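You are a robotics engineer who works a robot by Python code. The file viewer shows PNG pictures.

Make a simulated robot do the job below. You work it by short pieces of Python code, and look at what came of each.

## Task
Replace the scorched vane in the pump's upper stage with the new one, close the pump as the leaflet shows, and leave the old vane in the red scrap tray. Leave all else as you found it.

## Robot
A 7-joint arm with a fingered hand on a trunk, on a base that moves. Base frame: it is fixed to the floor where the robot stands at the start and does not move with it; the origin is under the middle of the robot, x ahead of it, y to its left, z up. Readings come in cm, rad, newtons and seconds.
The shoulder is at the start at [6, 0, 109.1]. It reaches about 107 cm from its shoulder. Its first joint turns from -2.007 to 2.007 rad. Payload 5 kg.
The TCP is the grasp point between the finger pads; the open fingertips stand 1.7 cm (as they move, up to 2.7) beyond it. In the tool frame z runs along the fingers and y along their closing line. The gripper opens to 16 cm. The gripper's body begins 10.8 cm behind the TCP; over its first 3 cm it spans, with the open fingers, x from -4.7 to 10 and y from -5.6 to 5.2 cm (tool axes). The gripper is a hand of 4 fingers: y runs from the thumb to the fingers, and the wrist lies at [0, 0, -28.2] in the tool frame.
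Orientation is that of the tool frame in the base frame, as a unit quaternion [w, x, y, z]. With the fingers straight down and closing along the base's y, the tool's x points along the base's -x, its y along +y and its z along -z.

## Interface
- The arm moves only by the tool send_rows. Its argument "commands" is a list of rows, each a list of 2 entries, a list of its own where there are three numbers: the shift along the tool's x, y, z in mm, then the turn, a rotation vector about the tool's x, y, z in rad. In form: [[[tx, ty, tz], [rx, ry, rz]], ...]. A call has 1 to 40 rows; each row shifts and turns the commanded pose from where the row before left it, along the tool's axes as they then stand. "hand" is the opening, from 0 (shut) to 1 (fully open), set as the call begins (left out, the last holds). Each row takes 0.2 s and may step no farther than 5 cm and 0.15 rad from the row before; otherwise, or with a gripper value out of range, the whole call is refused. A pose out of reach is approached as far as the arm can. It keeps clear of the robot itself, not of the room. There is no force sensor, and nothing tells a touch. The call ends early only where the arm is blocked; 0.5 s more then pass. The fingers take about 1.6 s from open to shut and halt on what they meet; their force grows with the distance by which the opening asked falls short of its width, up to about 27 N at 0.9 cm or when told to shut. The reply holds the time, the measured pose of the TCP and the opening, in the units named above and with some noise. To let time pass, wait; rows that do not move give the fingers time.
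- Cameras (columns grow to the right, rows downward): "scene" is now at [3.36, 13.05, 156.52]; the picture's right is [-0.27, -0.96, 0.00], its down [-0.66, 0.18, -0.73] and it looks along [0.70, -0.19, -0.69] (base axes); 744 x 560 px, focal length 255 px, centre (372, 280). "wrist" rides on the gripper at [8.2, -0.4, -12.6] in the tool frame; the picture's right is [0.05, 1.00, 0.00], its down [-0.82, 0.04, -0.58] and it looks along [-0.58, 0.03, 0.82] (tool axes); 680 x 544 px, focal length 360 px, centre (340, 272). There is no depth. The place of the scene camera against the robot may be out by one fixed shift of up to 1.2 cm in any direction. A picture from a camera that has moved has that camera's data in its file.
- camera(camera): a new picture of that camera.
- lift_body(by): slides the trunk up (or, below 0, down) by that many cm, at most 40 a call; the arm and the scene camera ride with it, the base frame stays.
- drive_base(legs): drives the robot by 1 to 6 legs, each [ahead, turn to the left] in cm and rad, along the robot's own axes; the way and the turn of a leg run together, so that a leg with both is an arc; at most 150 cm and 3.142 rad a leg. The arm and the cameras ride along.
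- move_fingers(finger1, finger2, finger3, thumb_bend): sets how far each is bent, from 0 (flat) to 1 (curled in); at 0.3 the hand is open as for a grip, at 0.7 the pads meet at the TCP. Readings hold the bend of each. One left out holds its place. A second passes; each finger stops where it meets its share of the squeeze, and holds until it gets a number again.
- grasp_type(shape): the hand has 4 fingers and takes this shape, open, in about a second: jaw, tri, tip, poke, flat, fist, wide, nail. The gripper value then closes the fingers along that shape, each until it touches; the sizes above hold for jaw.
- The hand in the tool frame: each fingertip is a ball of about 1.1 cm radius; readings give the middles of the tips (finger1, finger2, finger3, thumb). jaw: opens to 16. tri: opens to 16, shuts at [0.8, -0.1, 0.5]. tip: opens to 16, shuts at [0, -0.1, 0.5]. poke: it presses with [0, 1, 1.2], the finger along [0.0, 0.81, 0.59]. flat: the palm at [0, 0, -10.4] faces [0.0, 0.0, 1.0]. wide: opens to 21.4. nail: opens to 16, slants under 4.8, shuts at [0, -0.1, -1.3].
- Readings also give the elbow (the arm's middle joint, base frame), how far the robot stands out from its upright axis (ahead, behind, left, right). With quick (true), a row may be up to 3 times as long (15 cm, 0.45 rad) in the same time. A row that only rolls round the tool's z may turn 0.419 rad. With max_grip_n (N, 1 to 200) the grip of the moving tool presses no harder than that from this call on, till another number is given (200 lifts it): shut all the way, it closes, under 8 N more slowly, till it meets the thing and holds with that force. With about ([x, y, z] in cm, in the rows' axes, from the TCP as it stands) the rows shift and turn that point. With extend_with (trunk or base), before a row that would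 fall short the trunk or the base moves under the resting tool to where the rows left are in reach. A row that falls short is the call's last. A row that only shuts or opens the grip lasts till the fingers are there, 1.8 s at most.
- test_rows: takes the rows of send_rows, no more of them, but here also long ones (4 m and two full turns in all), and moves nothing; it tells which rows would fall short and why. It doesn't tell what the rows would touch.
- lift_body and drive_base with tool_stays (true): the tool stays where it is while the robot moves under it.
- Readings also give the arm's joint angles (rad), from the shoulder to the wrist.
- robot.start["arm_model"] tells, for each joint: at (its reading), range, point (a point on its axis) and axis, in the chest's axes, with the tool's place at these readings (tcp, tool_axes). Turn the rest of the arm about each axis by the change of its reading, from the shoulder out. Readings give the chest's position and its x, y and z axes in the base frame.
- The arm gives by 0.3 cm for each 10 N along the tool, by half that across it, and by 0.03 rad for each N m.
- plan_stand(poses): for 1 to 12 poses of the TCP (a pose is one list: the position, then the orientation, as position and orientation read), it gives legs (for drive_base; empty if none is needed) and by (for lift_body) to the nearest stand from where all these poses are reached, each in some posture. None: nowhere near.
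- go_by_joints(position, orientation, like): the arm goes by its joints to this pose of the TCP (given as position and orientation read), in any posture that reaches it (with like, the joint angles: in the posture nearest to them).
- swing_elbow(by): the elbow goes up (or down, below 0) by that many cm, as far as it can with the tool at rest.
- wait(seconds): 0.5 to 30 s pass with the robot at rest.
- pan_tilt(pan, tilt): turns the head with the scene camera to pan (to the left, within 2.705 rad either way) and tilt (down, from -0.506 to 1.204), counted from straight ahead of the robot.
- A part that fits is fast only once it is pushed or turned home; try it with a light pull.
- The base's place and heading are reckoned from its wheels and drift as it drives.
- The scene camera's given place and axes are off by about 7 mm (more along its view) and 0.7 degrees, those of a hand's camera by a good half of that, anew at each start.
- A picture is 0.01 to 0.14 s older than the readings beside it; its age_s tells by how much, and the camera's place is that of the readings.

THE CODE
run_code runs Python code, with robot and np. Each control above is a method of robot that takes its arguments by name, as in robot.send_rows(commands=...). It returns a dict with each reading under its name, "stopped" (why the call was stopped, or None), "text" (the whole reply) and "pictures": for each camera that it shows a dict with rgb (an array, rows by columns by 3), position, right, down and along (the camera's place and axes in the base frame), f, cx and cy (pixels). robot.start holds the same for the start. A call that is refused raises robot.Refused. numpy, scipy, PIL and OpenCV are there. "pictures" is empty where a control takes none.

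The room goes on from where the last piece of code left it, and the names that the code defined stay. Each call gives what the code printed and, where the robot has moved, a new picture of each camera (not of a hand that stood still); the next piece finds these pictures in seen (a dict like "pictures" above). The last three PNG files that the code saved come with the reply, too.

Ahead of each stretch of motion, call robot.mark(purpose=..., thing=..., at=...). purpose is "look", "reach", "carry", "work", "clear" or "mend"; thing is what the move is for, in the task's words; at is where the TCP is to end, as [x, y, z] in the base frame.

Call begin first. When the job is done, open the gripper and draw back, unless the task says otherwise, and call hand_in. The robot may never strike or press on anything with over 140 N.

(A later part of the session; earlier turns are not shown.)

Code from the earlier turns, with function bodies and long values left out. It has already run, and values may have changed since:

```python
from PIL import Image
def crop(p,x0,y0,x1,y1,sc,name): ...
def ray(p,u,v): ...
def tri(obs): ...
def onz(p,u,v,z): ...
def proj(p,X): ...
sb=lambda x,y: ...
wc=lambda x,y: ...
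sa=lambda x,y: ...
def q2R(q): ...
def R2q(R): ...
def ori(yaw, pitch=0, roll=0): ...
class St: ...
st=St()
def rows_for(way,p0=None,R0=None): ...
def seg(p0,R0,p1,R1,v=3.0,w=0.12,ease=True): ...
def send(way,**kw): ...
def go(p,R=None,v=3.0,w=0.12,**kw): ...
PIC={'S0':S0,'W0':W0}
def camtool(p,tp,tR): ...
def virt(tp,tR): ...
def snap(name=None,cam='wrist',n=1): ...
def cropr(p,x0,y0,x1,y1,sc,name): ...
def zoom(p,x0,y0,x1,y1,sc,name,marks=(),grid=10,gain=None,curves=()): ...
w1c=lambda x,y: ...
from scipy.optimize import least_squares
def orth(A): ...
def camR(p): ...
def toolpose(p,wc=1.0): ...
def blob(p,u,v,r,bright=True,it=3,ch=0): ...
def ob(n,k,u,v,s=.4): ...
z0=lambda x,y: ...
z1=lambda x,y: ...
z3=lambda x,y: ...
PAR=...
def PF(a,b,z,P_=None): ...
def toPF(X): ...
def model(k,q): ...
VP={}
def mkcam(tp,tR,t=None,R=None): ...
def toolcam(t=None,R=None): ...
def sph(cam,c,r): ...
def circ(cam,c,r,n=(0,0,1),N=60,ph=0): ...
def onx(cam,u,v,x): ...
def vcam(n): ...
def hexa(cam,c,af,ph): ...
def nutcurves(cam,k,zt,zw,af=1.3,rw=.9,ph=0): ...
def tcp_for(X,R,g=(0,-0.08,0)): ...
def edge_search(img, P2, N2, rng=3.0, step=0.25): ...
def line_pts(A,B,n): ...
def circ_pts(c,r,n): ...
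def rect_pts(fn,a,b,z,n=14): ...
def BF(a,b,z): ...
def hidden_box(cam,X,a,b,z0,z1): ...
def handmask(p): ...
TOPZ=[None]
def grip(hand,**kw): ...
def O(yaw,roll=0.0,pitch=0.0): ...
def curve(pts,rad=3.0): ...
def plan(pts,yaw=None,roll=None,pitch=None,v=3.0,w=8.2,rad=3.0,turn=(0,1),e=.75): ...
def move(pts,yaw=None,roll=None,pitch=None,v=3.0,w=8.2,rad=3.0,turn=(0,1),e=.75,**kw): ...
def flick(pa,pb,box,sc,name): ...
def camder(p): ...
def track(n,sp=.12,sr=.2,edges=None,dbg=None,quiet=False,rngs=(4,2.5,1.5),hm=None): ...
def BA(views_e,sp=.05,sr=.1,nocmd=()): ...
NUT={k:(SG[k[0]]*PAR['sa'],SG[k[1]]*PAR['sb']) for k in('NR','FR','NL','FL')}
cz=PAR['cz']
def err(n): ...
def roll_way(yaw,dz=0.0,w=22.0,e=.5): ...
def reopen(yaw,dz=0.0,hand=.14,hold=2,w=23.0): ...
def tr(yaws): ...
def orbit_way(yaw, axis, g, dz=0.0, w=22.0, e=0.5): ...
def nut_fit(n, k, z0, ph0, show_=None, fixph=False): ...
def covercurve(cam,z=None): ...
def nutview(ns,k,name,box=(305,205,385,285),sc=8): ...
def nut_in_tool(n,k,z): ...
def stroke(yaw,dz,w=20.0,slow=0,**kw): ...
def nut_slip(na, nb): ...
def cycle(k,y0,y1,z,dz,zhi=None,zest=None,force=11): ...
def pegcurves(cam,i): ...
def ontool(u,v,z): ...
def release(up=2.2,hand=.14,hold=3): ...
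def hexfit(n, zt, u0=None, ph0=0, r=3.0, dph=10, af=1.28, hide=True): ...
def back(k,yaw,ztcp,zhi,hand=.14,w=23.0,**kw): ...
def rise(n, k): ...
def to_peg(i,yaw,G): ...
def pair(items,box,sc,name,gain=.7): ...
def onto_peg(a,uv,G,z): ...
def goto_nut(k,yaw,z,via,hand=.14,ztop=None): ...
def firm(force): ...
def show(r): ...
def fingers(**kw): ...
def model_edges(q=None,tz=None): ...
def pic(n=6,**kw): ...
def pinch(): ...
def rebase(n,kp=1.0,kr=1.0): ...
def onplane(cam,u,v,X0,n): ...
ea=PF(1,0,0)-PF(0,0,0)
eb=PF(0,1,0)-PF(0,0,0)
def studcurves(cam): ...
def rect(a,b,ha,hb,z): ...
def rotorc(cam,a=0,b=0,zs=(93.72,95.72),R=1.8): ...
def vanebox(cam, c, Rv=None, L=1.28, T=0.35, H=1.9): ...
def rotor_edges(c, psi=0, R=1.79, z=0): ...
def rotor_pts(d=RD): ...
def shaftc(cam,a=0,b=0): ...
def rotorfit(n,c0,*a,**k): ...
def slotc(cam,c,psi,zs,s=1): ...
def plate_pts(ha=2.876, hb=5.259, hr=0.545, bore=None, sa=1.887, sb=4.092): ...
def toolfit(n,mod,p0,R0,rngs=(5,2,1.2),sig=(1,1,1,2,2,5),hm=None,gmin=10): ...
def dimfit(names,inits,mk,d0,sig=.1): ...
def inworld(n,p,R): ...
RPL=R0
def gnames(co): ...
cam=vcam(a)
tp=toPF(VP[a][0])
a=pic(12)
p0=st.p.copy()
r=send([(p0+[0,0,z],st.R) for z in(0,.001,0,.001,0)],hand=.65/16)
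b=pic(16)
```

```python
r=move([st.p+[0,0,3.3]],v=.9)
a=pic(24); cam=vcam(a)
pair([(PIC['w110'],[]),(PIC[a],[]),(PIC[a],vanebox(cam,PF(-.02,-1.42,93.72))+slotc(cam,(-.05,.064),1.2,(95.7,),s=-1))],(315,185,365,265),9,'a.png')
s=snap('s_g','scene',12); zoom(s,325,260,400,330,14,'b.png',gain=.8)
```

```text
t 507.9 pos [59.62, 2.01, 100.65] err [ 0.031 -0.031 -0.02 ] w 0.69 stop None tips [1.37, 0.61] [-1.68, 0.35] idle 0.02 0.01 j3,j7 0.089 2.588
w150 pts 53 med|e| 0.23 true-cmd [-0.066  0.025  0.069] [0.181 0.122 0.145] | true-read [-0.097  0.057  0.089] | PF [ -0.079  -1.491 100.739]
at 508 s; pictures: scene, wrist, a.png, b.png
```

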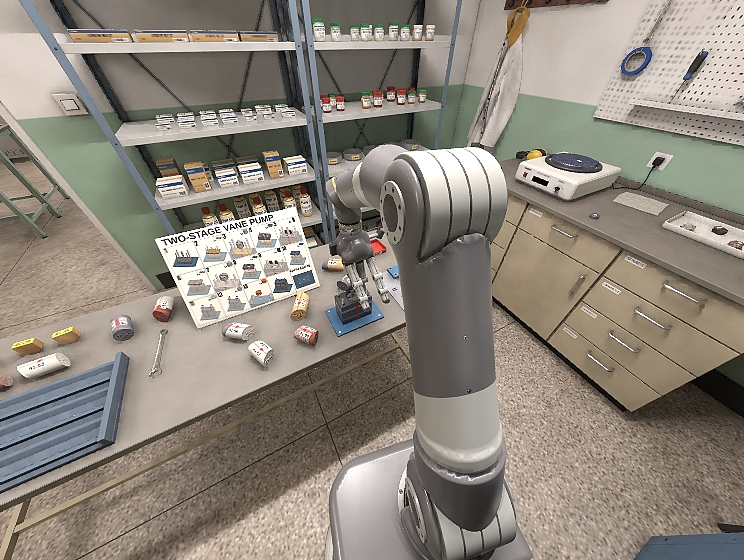

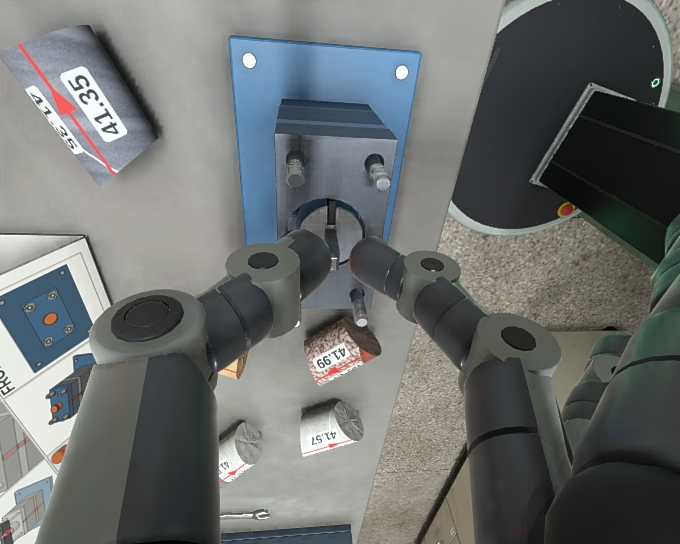

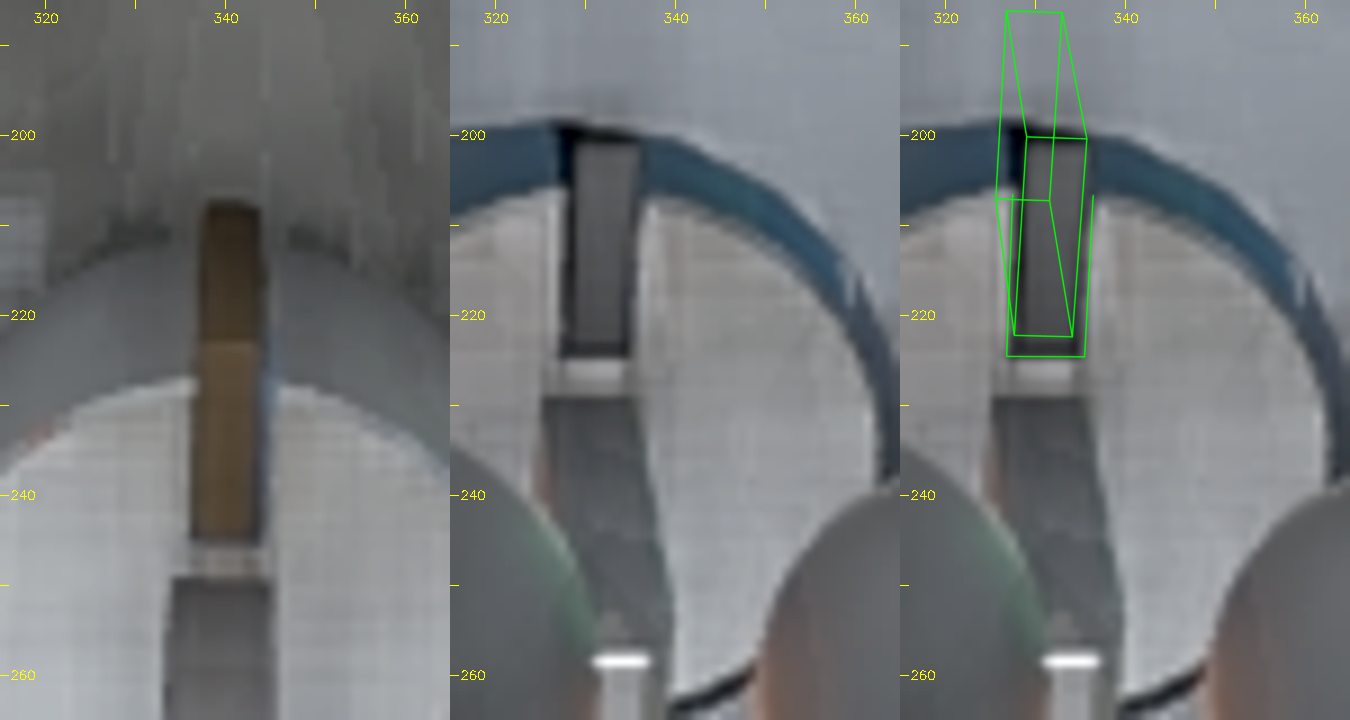

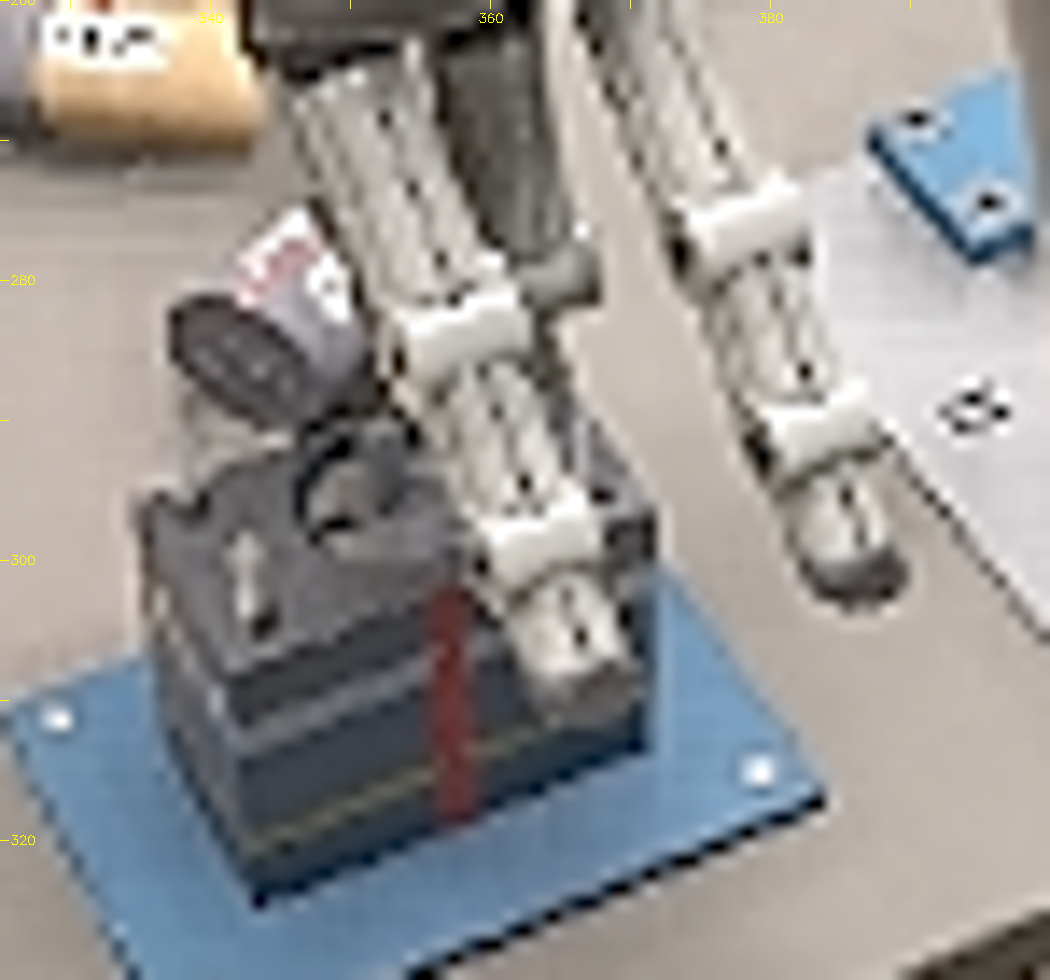

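```python
rebase('w150',.7,.7)
CV=(10.50,-26.08)
robot.mark(purpose='reach',thing='cover',at=PF(*CV,88.7).tolist())
r=move([PF(1,-4,102),PF(*CV,100),PF(*CV,95.5)],yaw=-90,roll=1.5,turn=(0.03,1),v=3,rad=4,e=.6)
r=robot.grasp_type(shape='jaw'); st.last=r
r=move([PF(*CV,91.3)],v=.7,hand=7.2/16,max_grip_n=18)
a=pic(12); print(r['joint angles'])
COVM=plate_pts(2.858,5.262,0,(0,.6))
for n,z in(('w95',.05),('w96',.05),('w97',.05),('w98',.05),('w99',3.0),(a,2.7)):
    if n=='w99': z=VP[n][0][2]-88.55
    p_,R_,U=toolfit(n,COVM,(0,-.03*z,z),RPL,rngs=(6,3,1.5)); inworld(n,p_,R_)
zoom(PIC[a],220,60,480,360,4,'a.png',gain=.8,marks=U)
```

```text
t 513.4 pos [75.14, -19.77, 95.38] err [ 0.1   -0.026 -0.12 ] w 0.69 stop None tips [1.37, 0.61] [-1.68, 0.35] idle 0.02 0.01 j3,j7 0.525 -0.763
t 516.6 pos [75.03, -19.8, 91.33] err [-0.01  -0.056  0.03 ] w 7.05 stop None tips [4.57, 0.6] [-4.77, 0.34] idle 0.52 0.52 j3,j7 0.52 -0.707
w151 pts 24 med|e| 0.27 true-cmd [0.019 0.005 0.02 ] [0.144 0.115 0.096] | true-read [ 0.03  0.06 -0.01] | PF [ 10.52 -26.08  91.32]
[0.534, 0.967, 0.52, 1.021, -0.855, 1.459, -0.707]
w95 in tool [-0.042 -0.11   0.162] rot [ 0.704 -0.744 -0.118] n 86 med 0.39
   w95 world centre [-0.152 -0.08  96.881] normal tilt (a,b) deg [-0.73   0.817] yaw 0.12
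w96 in tool [ 0.066 -0.075 -0.103] rot [1.323 1.05  0.148] n 85 med 0.27
   w96 world centre [-0.034 -0.02  98.875] normal tilt (a,b) deg [-0.111 -0.963] yaw -0.05
w97 in tool [ 0.048 -0.079 -0.034] rot [ 1.619  0.388 -0.09 ] n 87 med 0.28
   w97 world centre [ 10.408 -26.207  90.272] normal tilt (a,b) deg [ 0.029 -0.242] yaw 0.19
w98 in tool [ 0.045 -0.087 -0.047] rot [ 1.668  0.568 -0.069] n 88 med 0.23
   w98 world centre [ 10.415 -26.03   88.749] normal tilt (a,b) deg [ 0.056 -0.383] yaw 0.07
w99 in tool [ 0.088 -0.206  2.732] rot [1.471 1.267 0.05 ] n 99 med 0.24
   w99 world centre [ 10.451 -25.995  88.848] normal tilt (a,b) deg [-0.254 -1.039] yaw 0.24
w151 in tool [ 0.05  -0.13   2.485] rot [1.225 0.824 0.005] n 100 med 0.22
   w151 world centre [ 10.451 -26.023  88.833] normal tilt (a,b) deg [-0.193 -0.989] yaw 0.05
at 517 s; pictures: scene, wrist, a.png
```

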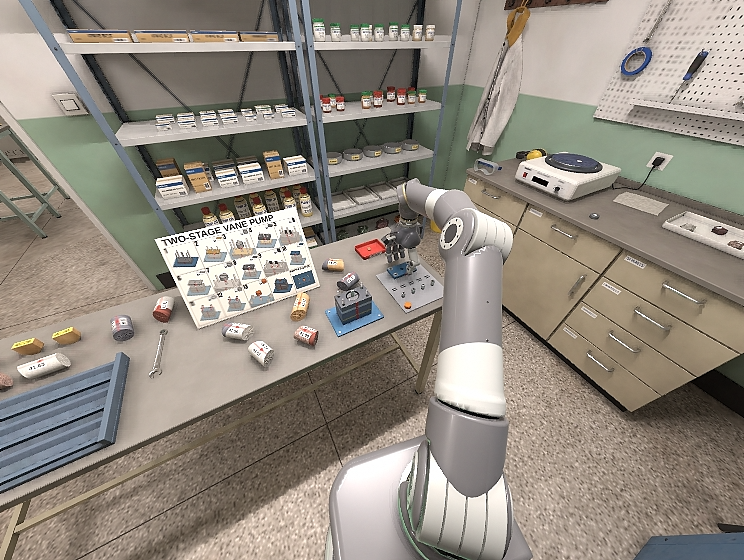

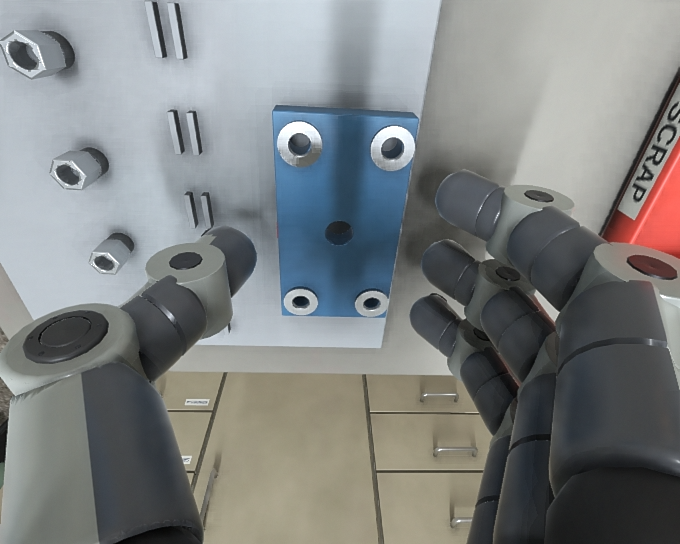

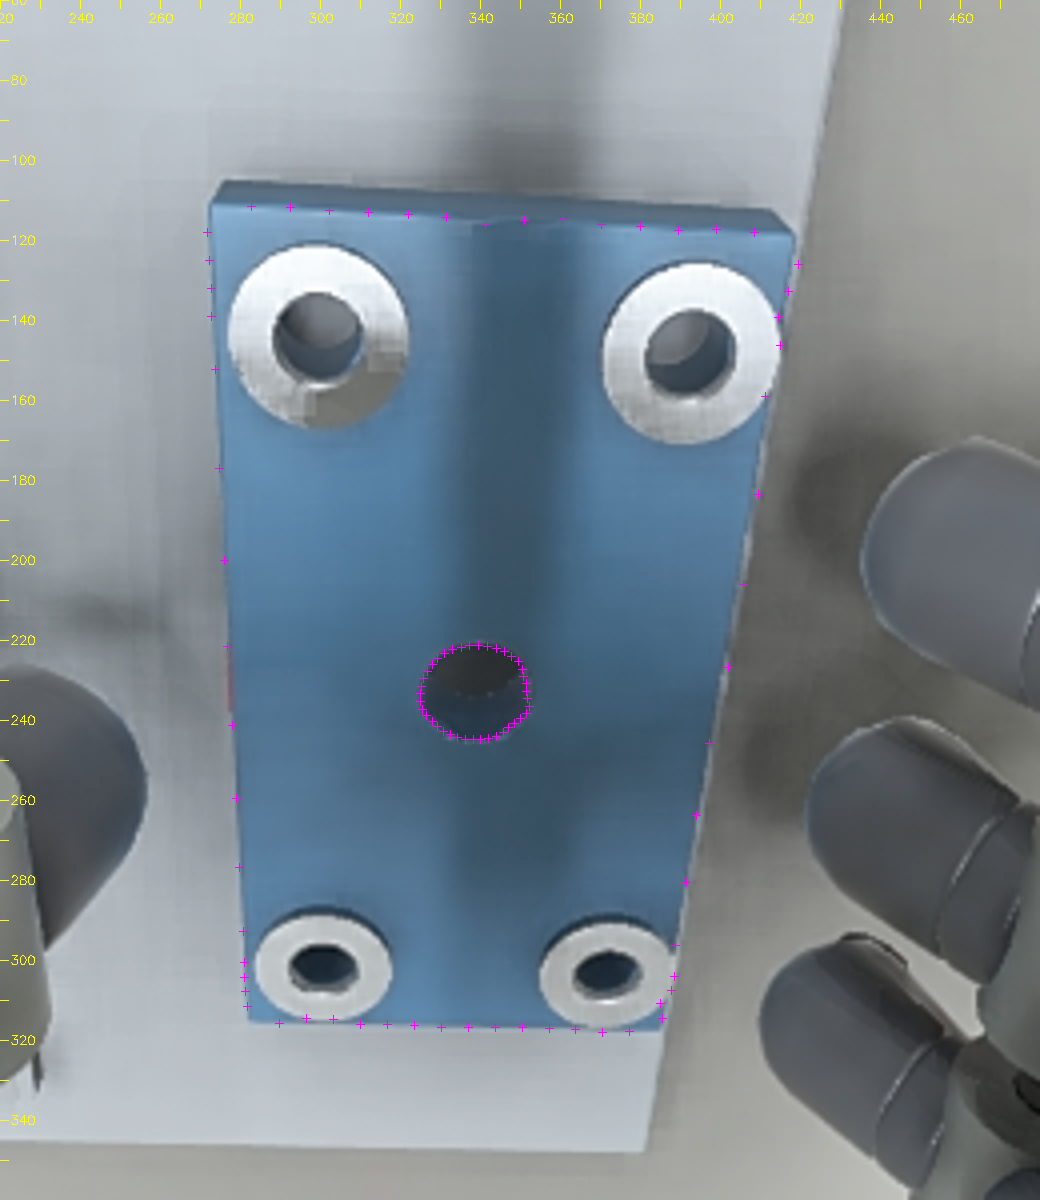

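```python
r=move([st.p+[0,0,-2.6]],v=.6)
r=grip(0,max_grip_n=18)
a=pic(12); toolfit(a,COVM,(0,0,0),RPL,rngs=(6,3,1.5))
flick(PIC['w98'],PIC[a],(240,100,460,380),4.5,'a.png')
```

```text
t 518.1 pos [75.0, -19.82, 88.68] err [-0.04  -0.076 -0.02 ] w 7.14 stop None tips [4.57, 0.6] [-4.77, 0.34] idle 0.52 0.52 j3,j7 0.515 -0.679
t 519.6 pos [74.99, -19.82, 88.67] err [-0.05  -0.076 -0.03 ] w 5.36 stop None tips [3.69, 0.63] [-3.96, 0.42] idle 0.57 0.57 j3,j7 0.515 -0.679
w152 pts 15 med|e| 0.15 true-cmd [-0.045  0.002 -0.021] [0.174 0.076 0.103] | true-read [0.005 0.077 0.009] | PF [ 10.456 -26.069  88.679]
w152 in tool [ 0.026 -0.036 -0.08 ] rot [ 1.775  0.22  -0.048] n 85 med 0.26
at 520 s; pictures: scene, wrist, a.png
```

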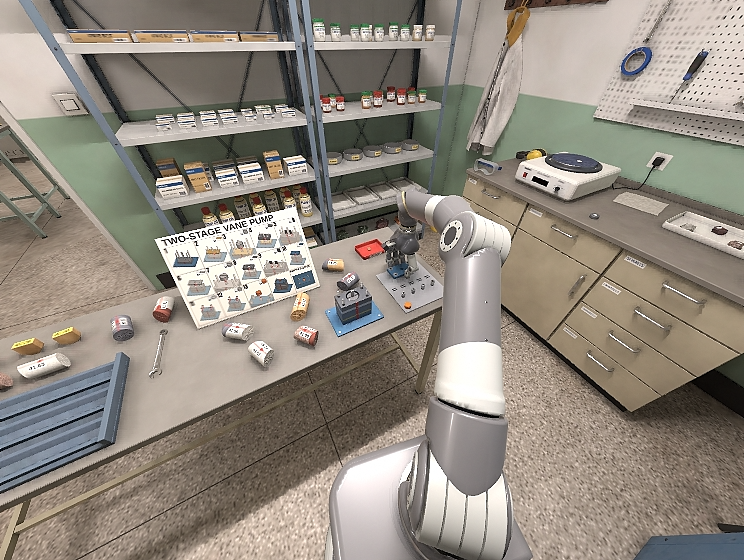

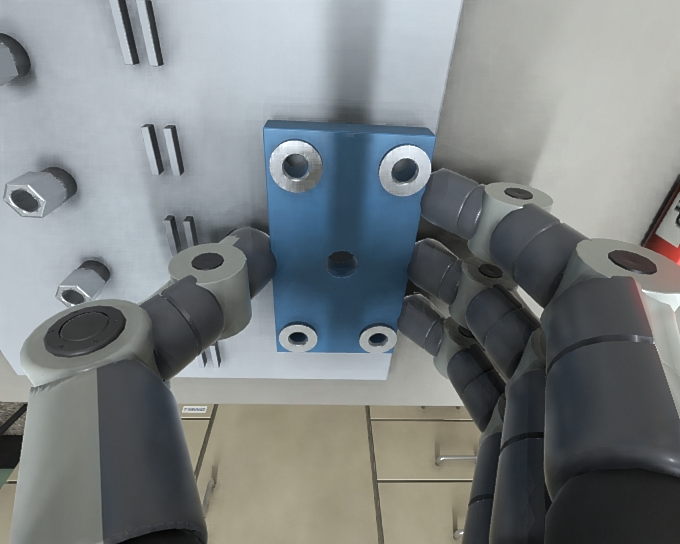

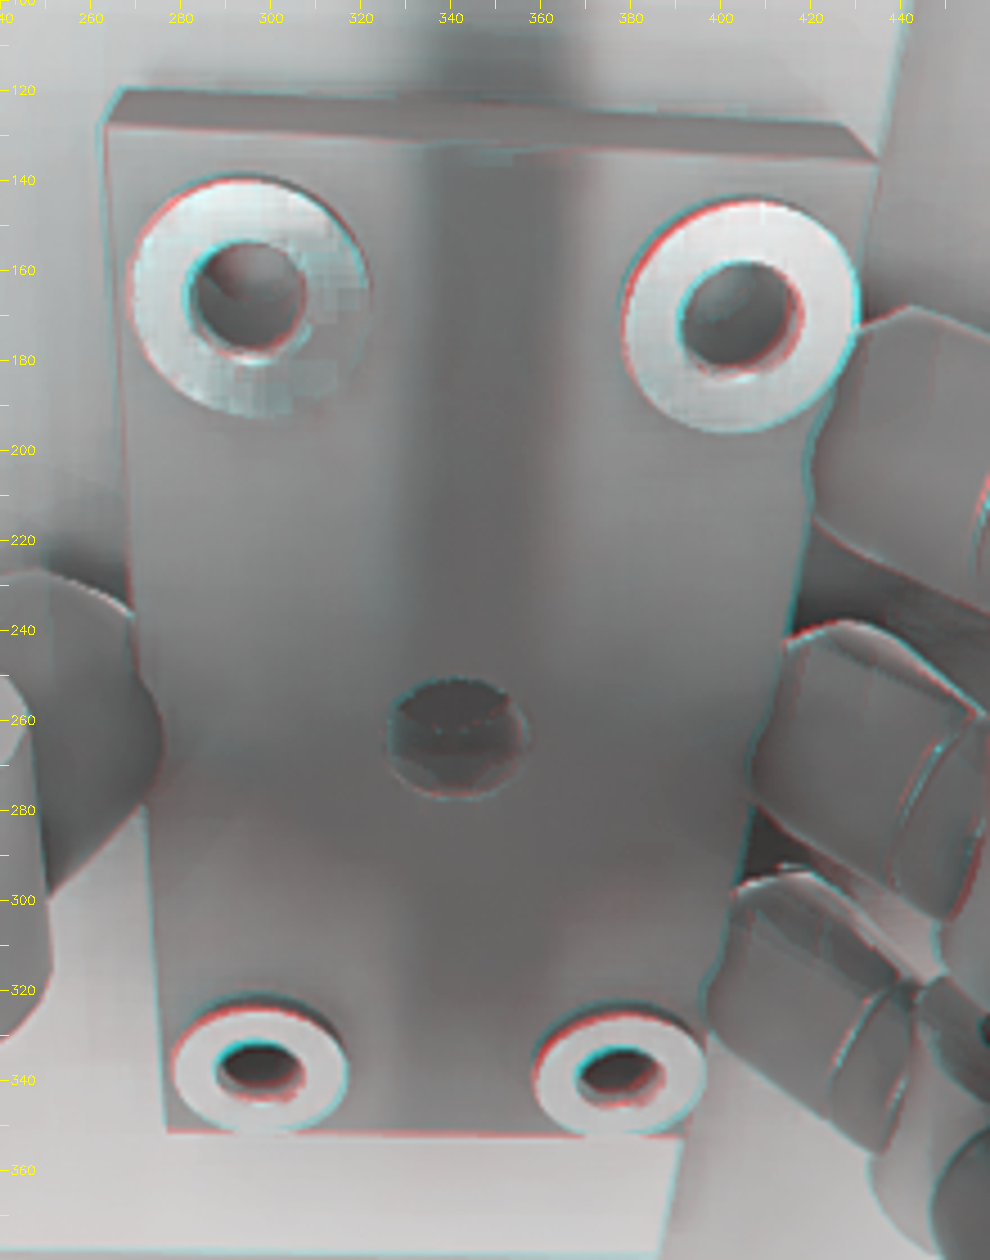

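```python
robot.mark(purpose='carry',thing='cover',at=PF(0,0,97.0).tolist())
TOPZ[0]=95.8
r=move([st.p+[0,0,13.3],PF(0.04,-.04,102.4),PF(0.04,-.04,99.9)],v=2.3,rad=3.0,e=.95)
a=pic(16); print(r['joint angles'])
def wash_pts(ro=.9,ri=.43):
    t=np.linspace(0,2*np.pi,36,endpoint=False); c,s=np.cos(t),np.sin(t)
    return np.r_[np.c_[ro*c,ro*s,0*t],np.c_[ri*c,ri*s,0*t]],np.r_[np.c_[-s,c,0*t],np.c_[-s,c,0*t]]
def washers(n,p,R,h=.25,quiet=False):
    # centres of the washers' top faces, in the plate's frame
    cam=toolcam(); img=PIC[n]['rgb'].astype(float); out={}
    for i in(-1,1):
        for j in(-1,1):
            x=np.array([i*4.092,j*1.887,.9,.43])
            W=lambda x:p+R.apply(wash_pts(x[2],x[3])[0]+[x[0],x[1],-h])
            for rng in(3,1.5,1):
                U=proj(cam,W(x)); T=proj(cam,W(x)+.01*R.apply(wash_pts()[1]))-U; T/=np.linalg.norm(T,axis=1)[:,None]; N=np.c_[-T[:,1],T[:,0]]
                off,g=edge_search(img,U,N,rng); Uo=U+N*off[:,None]; ok=g>25
                x=least_squares(lambda x:((proj(cam,W(x))-Uo)*N).sum(1)[ok]/.3,x,loss='cauchy').x
            out[i,j]=x
            w=toPF(VP[n][0]+VP[n][1].apply(p+R.apply([x[0],x[1],-h])))
            if not quiet: print('   washer',i,j,'off in plate',x[:2]-[i*4.092,j*1.887],'r',x[2:],'| world off (a,b)',w[:2]-np.sign(w[:2])*[1.887,4.092],'z %.2f'%w[2])
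    return out
for n in('w96',a):
    p_,R_,U=toolfit(n,COVM,(0,0,0),RPL,rngs=(6,3,1.5),sig=(1,1,.1,.4,.4,5)); c,M=inworld(n,p_,R_); washers(n,p_,R_)
zoom(PIC[a],220,60,480,380,3.7,'a.png',gain=.8)
```

```text
t 525.3 pos [59.33, 3.47, 99.82] err [-0.004 -0.041 -0.08 ] w 5.32 stop None tips [3.69, 0.63] [-3.96, 0.42] idle 0.57 0.57 j3,j7 0.675 -0.26
w153 pts 90 med|e| 0.18 true-cmd [ 0.006 -0.031 -0.014] [0.108 0.099 0.063] | true-read [0.01  0.009 0.066] | PF [ 0.039 -0.072 99.886]
[0.478, 0.412, 0.675, 1.752, -0.63, 1.237, -0.26]
w96 in tool [ 0.063 -0.077 -0.096] rot [1.361 0.992 0.157] n 85 med 0.26
   w96 world centre [-0.036 -0.023 98.867] normal tilt (a,b) deg [-0.073 -0.905] yaw -0.06
   washer -1 -1 off in plate [0.019 0.089] r [0.902 0.454] | world off (a,b) [ 0.048 -0.005] z 99.05
   washer -1 1 off in plate [0.029 0.089] r [0.903 0.454] | world off (a,b) [0.049 0.001] z 99.06
   washer 1 -1 off in plate [0.022 0.092] r [0.888 0.433] | world off (a,b) [ 0.061 -0.003] z 99.18
   washer 1 1 off in plate [0.044 0.015] r [0.891 0.461] | world off (a,b) [-0.017  0.015] z 99.18
w153 in tool [ 0.04  -0.024 -0.113] rot [1.426 0.522 0.038] n 86 med 0.43
   w153 world centre [ 0.013 -0.032 99.999] normal tilt (a,b) deg [ 0.    -0.648] yaw -0.02
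   washer -1 -1 off in plate [0.006 0.094] r [0.904 0.453] | world off (a,b) [ 0.105 -0.028] z 100.20
   washer -1 1 off in plate [0.031 0.093] r [0.901 0.454] | world off (a,b) [ 0.104 -0.004] z 100.20
   washer 1 -1 off in plate [-0.006  0.109] r [0.893 0.459] | world off (a,b) [ 0.123 -0.04 ] z 100.30
   washer 1 1 off in plate [0.025 0.048] r [0.893 0.459] | world off (a,b) [ 0.063 -0.011] z 100.30
at 525 s; pictures: scene, wrist, a.png
```

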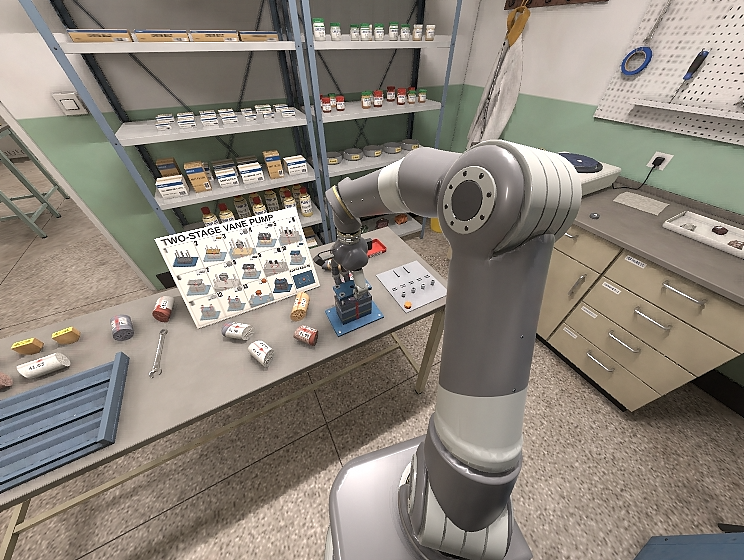

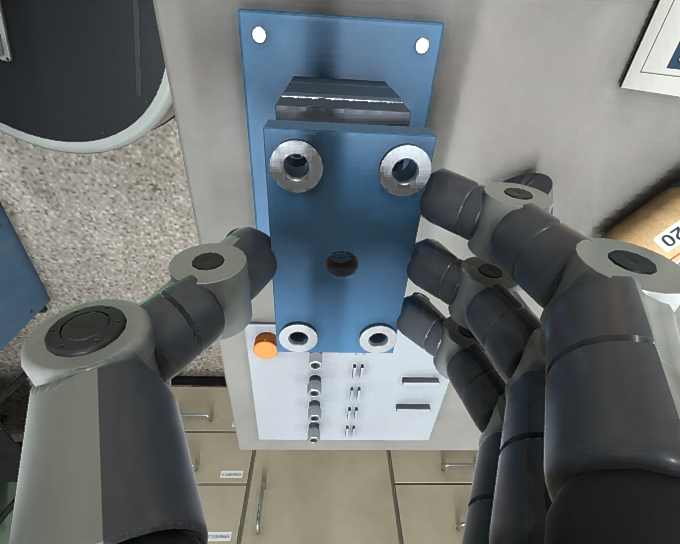

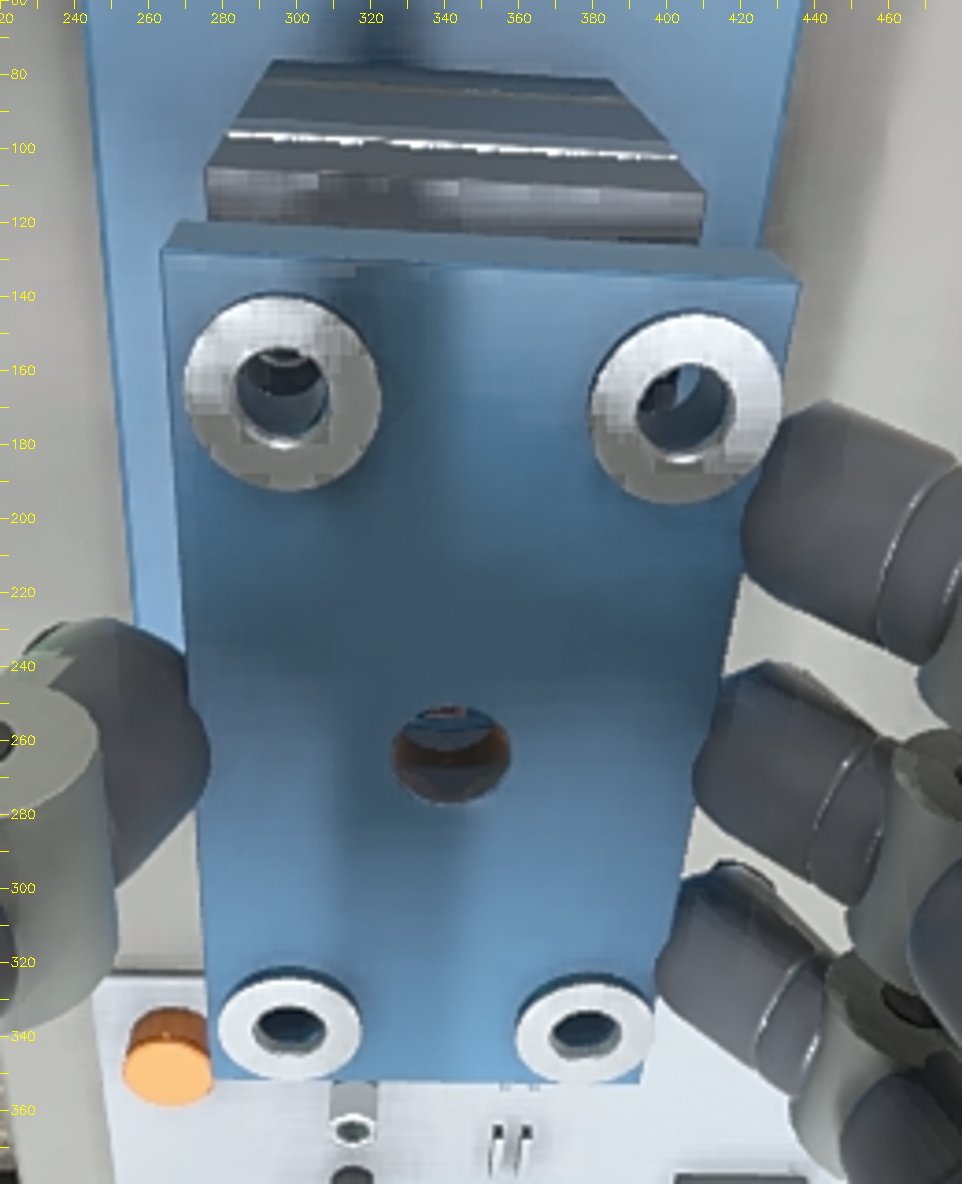

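```python
p0=st.p-.09*ea+.05*eb
r=send([(p0+[0,0,z],st.R) for z in(-.08,-.25,-.5,-.75,-1.0,-1.25,-1.45)])
a=pic(16)
p_,R_,U=toolfit(a,COVM,(0,0,0),RPL,rngs=(6,3,1.5),sig=(1,1,.1,.4,.4,5)); c,M=inworld(a,p_,R_); W=washers(a,p_,R_)
cam=vcam(a)
def four(n,file,sc=9,extra=None):
    cam=vcam(n); ims=[]
    for k in NUT:
        u=proj(cam,PF(*NUT[k],PAR['sz'])); ims.append(zoom(PIC[n],u[0]-32,u[1]-32,u[0]-32+64,u[1]-32+64,sc,file,gain=.7,curves=[circ(cam,PF(*NUT[k],PAR['sz']),.3)] if extra is None else extra(cam,k),grid=0)[:560,:560])
    Image.fromarray(np.vstack([np.hstack(ims[:2]),np.hstack(ims[2:])])).save(file)
four(a,'a.png'); print(list(NUT))
```

```text
t 527.0 pos [59.12, 3.54, 98.39] err [-0.115 -0.001 -0.06 ] w 5.32 stop None tips [3.69, 0.63] [-3.96, 0.42] idle 0.57 0.57 j3,j7 0.693 -0.225
w154 pts 92 med|e| 0.13 true-cmd [ 0.004 -0.015 -0.048] [0.101 0.17  0.093] | true-read [ 0.119 -0.015  0.012] | PF [-0.049 -0.006 98.402]
w154 in tool [ 0.079 -0.004 -0.217] rot [1.599 1.323 0.164] n 87 med 0.31
   w154 world centre [-0.058  0.072 98.62 ] normal tilt (a,b) deg [ 0.243 -1.46 ] yaw -0.11
   washer -1 -1 off in plate [0.027 0.087] r [0.905 0.459] | world off (a,b) [0.022 0.097] z 98.77
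   washer -1 1 off in plate [0.053 0.072] r [0.901 0.452] | world off (a,b) [0.007 0.116] z 98.76
   washer 1 -1 off in plate [0.037 0.09 ] r [0.874 0.439] | world off (a,b) [0.041 0.105] z 98.98
   washer 1 1 off in plate [ 0.049 -0.02 ] r [0.884 0.457] | world off (a,b) [-0.069  0.11 ] z 98.97
['NR', 'FR', 'NL', 'FL']
at 527 s; pictures: scene, wrist, a.png
```

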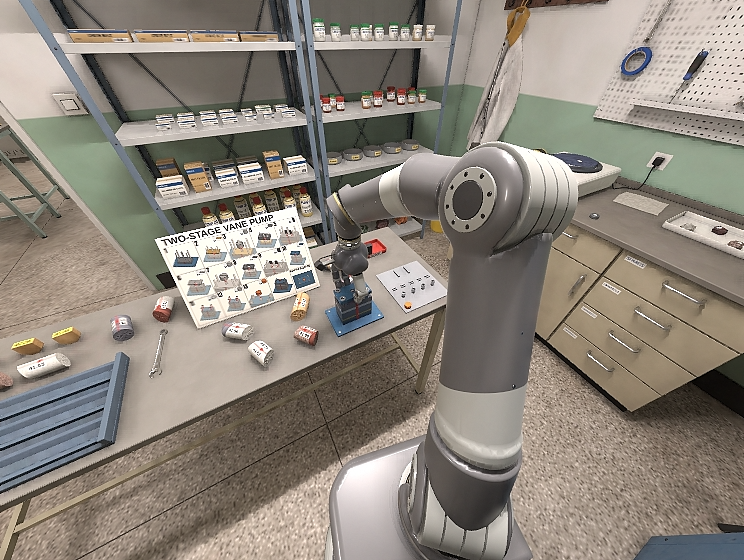

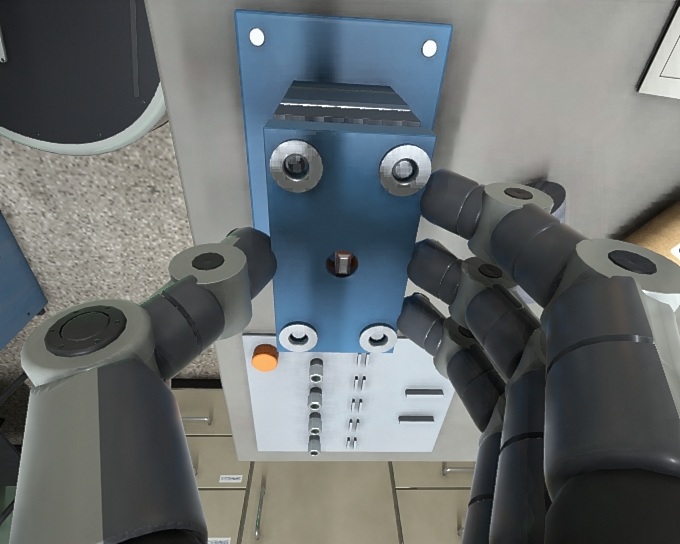

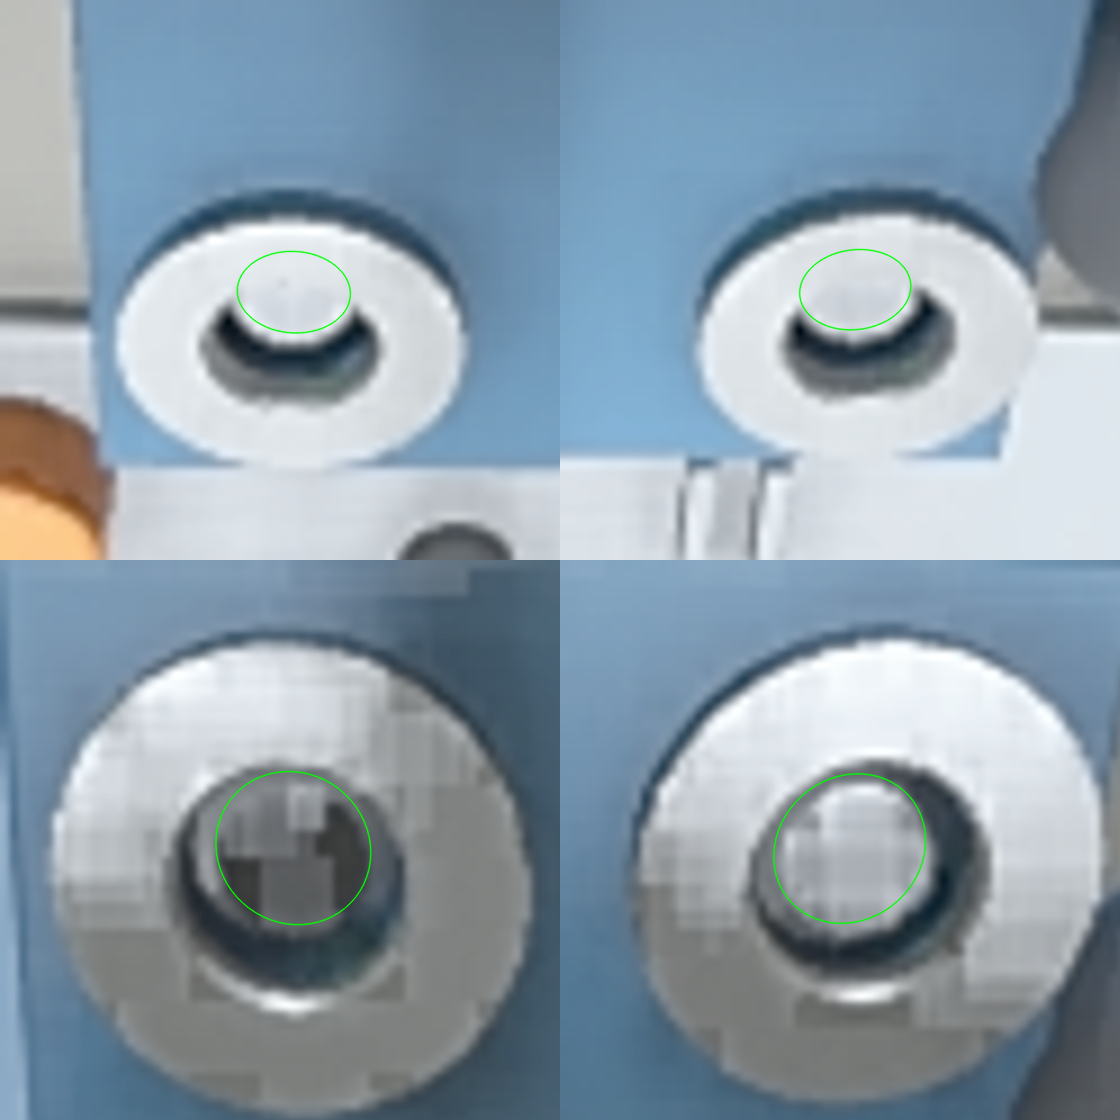

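```python
def wpattern(n,W,p_,R_):
    cam=vcam(n); tp,tR=VP[n]
    uv={k:proj(toolcam(),p_+R_.apply([x[0],x[1],-.25])) for k,x in W.items()}
    def res(z):
        P=np.array([toPF(onz(cam,*u,z))[:2] for u in uv.values()]); D=P-np.sign(P)*[1.887,4.092]; return D
    z=least_squares(lambda z:(res(z[0])-res(z[0]).mean(0)).ravel(),[tp[2]+.3]).x[0]
    print(n,'washer top z %.2f (tcp+%.2f)'%(z,z-tp[2]),'offsets',res(z).round(3).tolist(),'mean',res(z).mean(0)); return res(z).mean(0),z
for n in('w96','w153','w154'):
    p_,R_,U=toolfit(n,COVM,(0,0,0),RPL,rngs=(6,3,1.5),sig=(1,1,.03,.15,.15,5)); W=washers(n,p_,R_,quiet=True); wpattern(n,W,p_,R_)
```

```text
w96 in tool [ 0.059 -0.079 -0.085] rot [1.458 0.929 0.164] n 85 med 0.28
w96 washer top z 99.00 (tcp+0.22) offsets [[0.044, -0.058], [0.062, -0.057], [0.046, -0.065], [0.026, -0.049]] mean [ 0.045 -0.057]
w153 in tool [ 0.04  -0.023 -0.113] rot [1.49  0.5   0.033] n 86 med 0.44
w153 washer top z 100.14 (tcp+0.26) offsets [[0.1, -0.087], [0.118, -0.064], [0.111, -0.091], [0.098, -0.063]] mean [ 0.107 -0.076]
w154 in tool [ 0.012 -0.036 -0.066] rot [ 1.478  0.249 -0.005] n 87 med 0.76
w154 washer top z 98.67 (tcp+0.26) offsets [[0.013, -0.011], [0.029, 0.022], [0.015, 0.002], [0.001, 0.008]] mean [0.014 0.005]
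at 527 s; pictures: none, as the robot has not moved
```

```python
p0=st.p-.02*eb
r=send([(p0+[0,0,z],st.R) for z in(-.08,-.2,-.33,-.46,-.6,-.75,-.9)])
a=pic(12)
p_,R_,U=toolfit(a,COVM,(0,0,0),RPL,rngs=(6,3,1.5),sig=(1,1,.03,.15,.15,5)); W=washers(a,p_,R_,quiet=True); off,zw=wpattern(a,W,p_,R_)
flick(PIC['w154'],PIC[a],(250,110,450,370),4.5,'a.png')
```

```text
t 528.7 pos [59.13, 3.48, 97.4] err [-0.109 -0.041 -0.15 ] w 5.32 stop None tips [3.69, 0.63] [-3.96, 0.42] idle 0.57 0.57 j3,j7 0.686 -0.211
w155 pts 93 med|e| 0.18 true-cmd [-0.008 -0.031 -0.024] [0.096 0.053 0.064] | true-read [0.102 0.01  0.126] | PF [-0.064 -0.039 97.526]
w155 in tool [-0.07  -0.074  0.157] rot [ 1.464 -1.219 -0.234] n 79 med 0.29
w155 washer top z 97.81 (tcp+0.28) offsets [[-0.03, -0.047], [-0.016, -0.024], [-0.014, -0.045], [-0.009, -0.035]] mean [-0.017 -0.038]
at 529 s; pictures: scene, wrist, a.png
```

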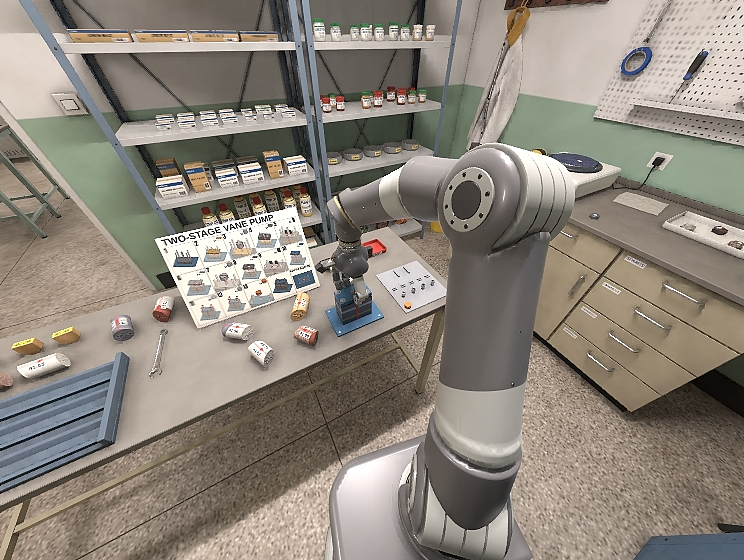

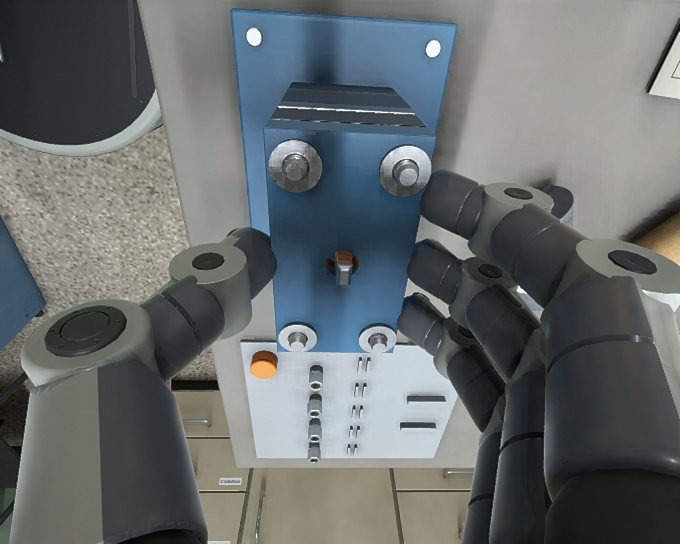

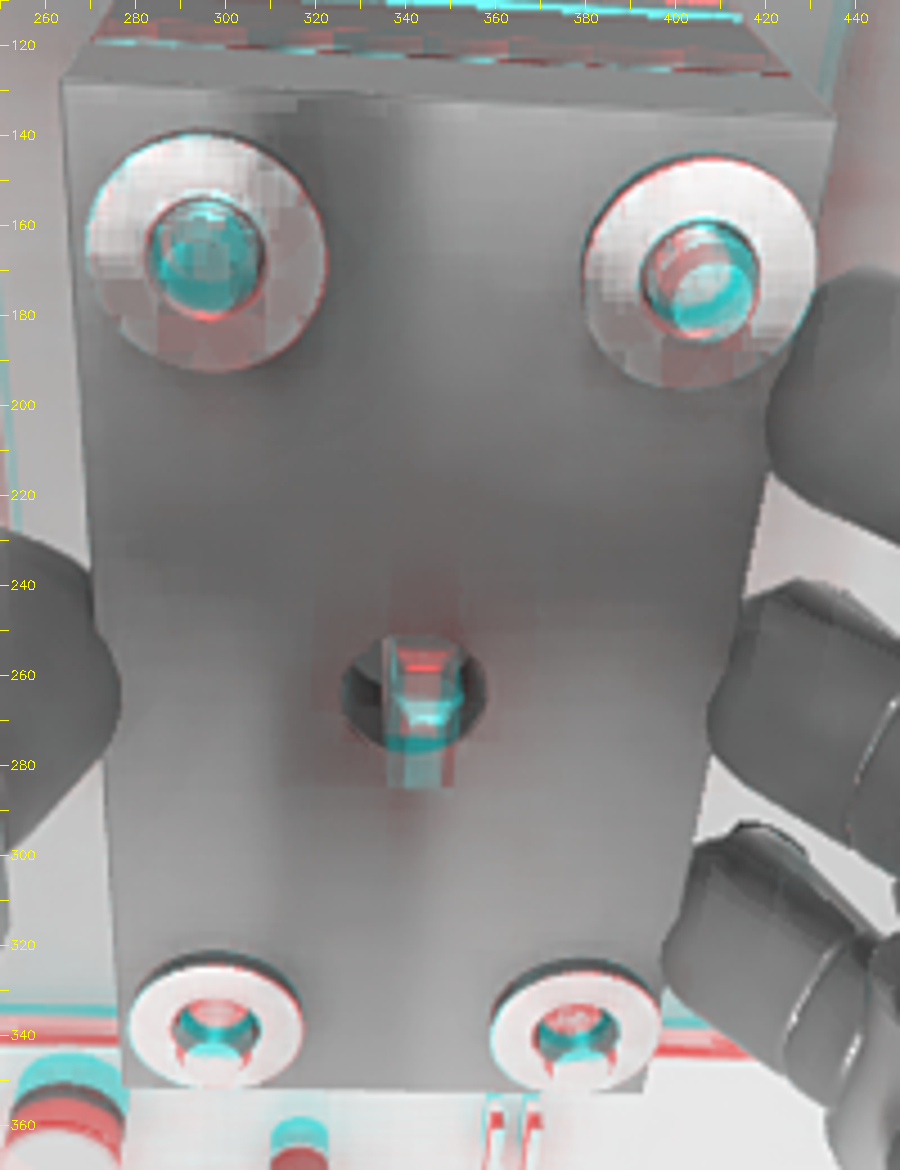

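```python
r=move([st.p+.03*ea+[0,0,-.6]],v=.15)
a=pic(8)
robot.mark(purpose='clear',thing='cover',at=(st.p+[0,0,4]).tolist())
p0=st.p.copy()
r=send([(p0+[0,0,z],st.R) for z in(0,0,0,.2,.9,2.0,3.0,3.7)],hand=7.1/16)
TOPZ[0]=None
a=pic(16); cam=vcam(a)
zoom(PIC[a],250,70,450,330,4.5,'a.png',gain=.8,curves=[covercurve(cam)]+[circ(cam,PF(*NUT[k],cz+.25),.9) for k in NUT])
s=snap('s_h','scene',12); zoom(s,325,260,400,330,14,'b.png',gain=.8)
import linecache
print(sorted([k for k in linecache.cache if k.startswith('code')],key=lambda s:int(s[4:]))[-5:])
```

```text
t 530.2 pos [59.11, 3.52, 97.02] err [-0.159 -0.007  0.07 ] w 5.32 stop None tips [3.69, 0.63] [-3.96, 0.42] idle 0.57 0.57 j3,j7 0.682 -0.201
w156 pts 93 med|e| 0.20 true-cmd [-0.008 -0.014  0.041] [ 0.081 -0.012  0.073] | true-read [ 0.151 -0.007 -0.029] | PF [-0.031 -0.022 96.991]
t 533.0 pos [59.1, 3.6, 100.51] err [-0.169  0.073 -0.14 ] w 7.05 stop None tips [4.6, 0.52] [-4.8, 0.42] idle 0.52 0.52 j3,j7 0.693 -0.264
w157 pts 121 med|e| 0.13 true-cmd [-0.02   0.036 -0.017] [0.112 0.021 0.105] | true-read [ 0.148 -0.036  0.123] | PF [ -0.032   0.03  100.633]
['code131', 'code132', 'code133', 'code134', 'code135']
at 533 s; pictures: scene, wrist, a.png, b.png
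```

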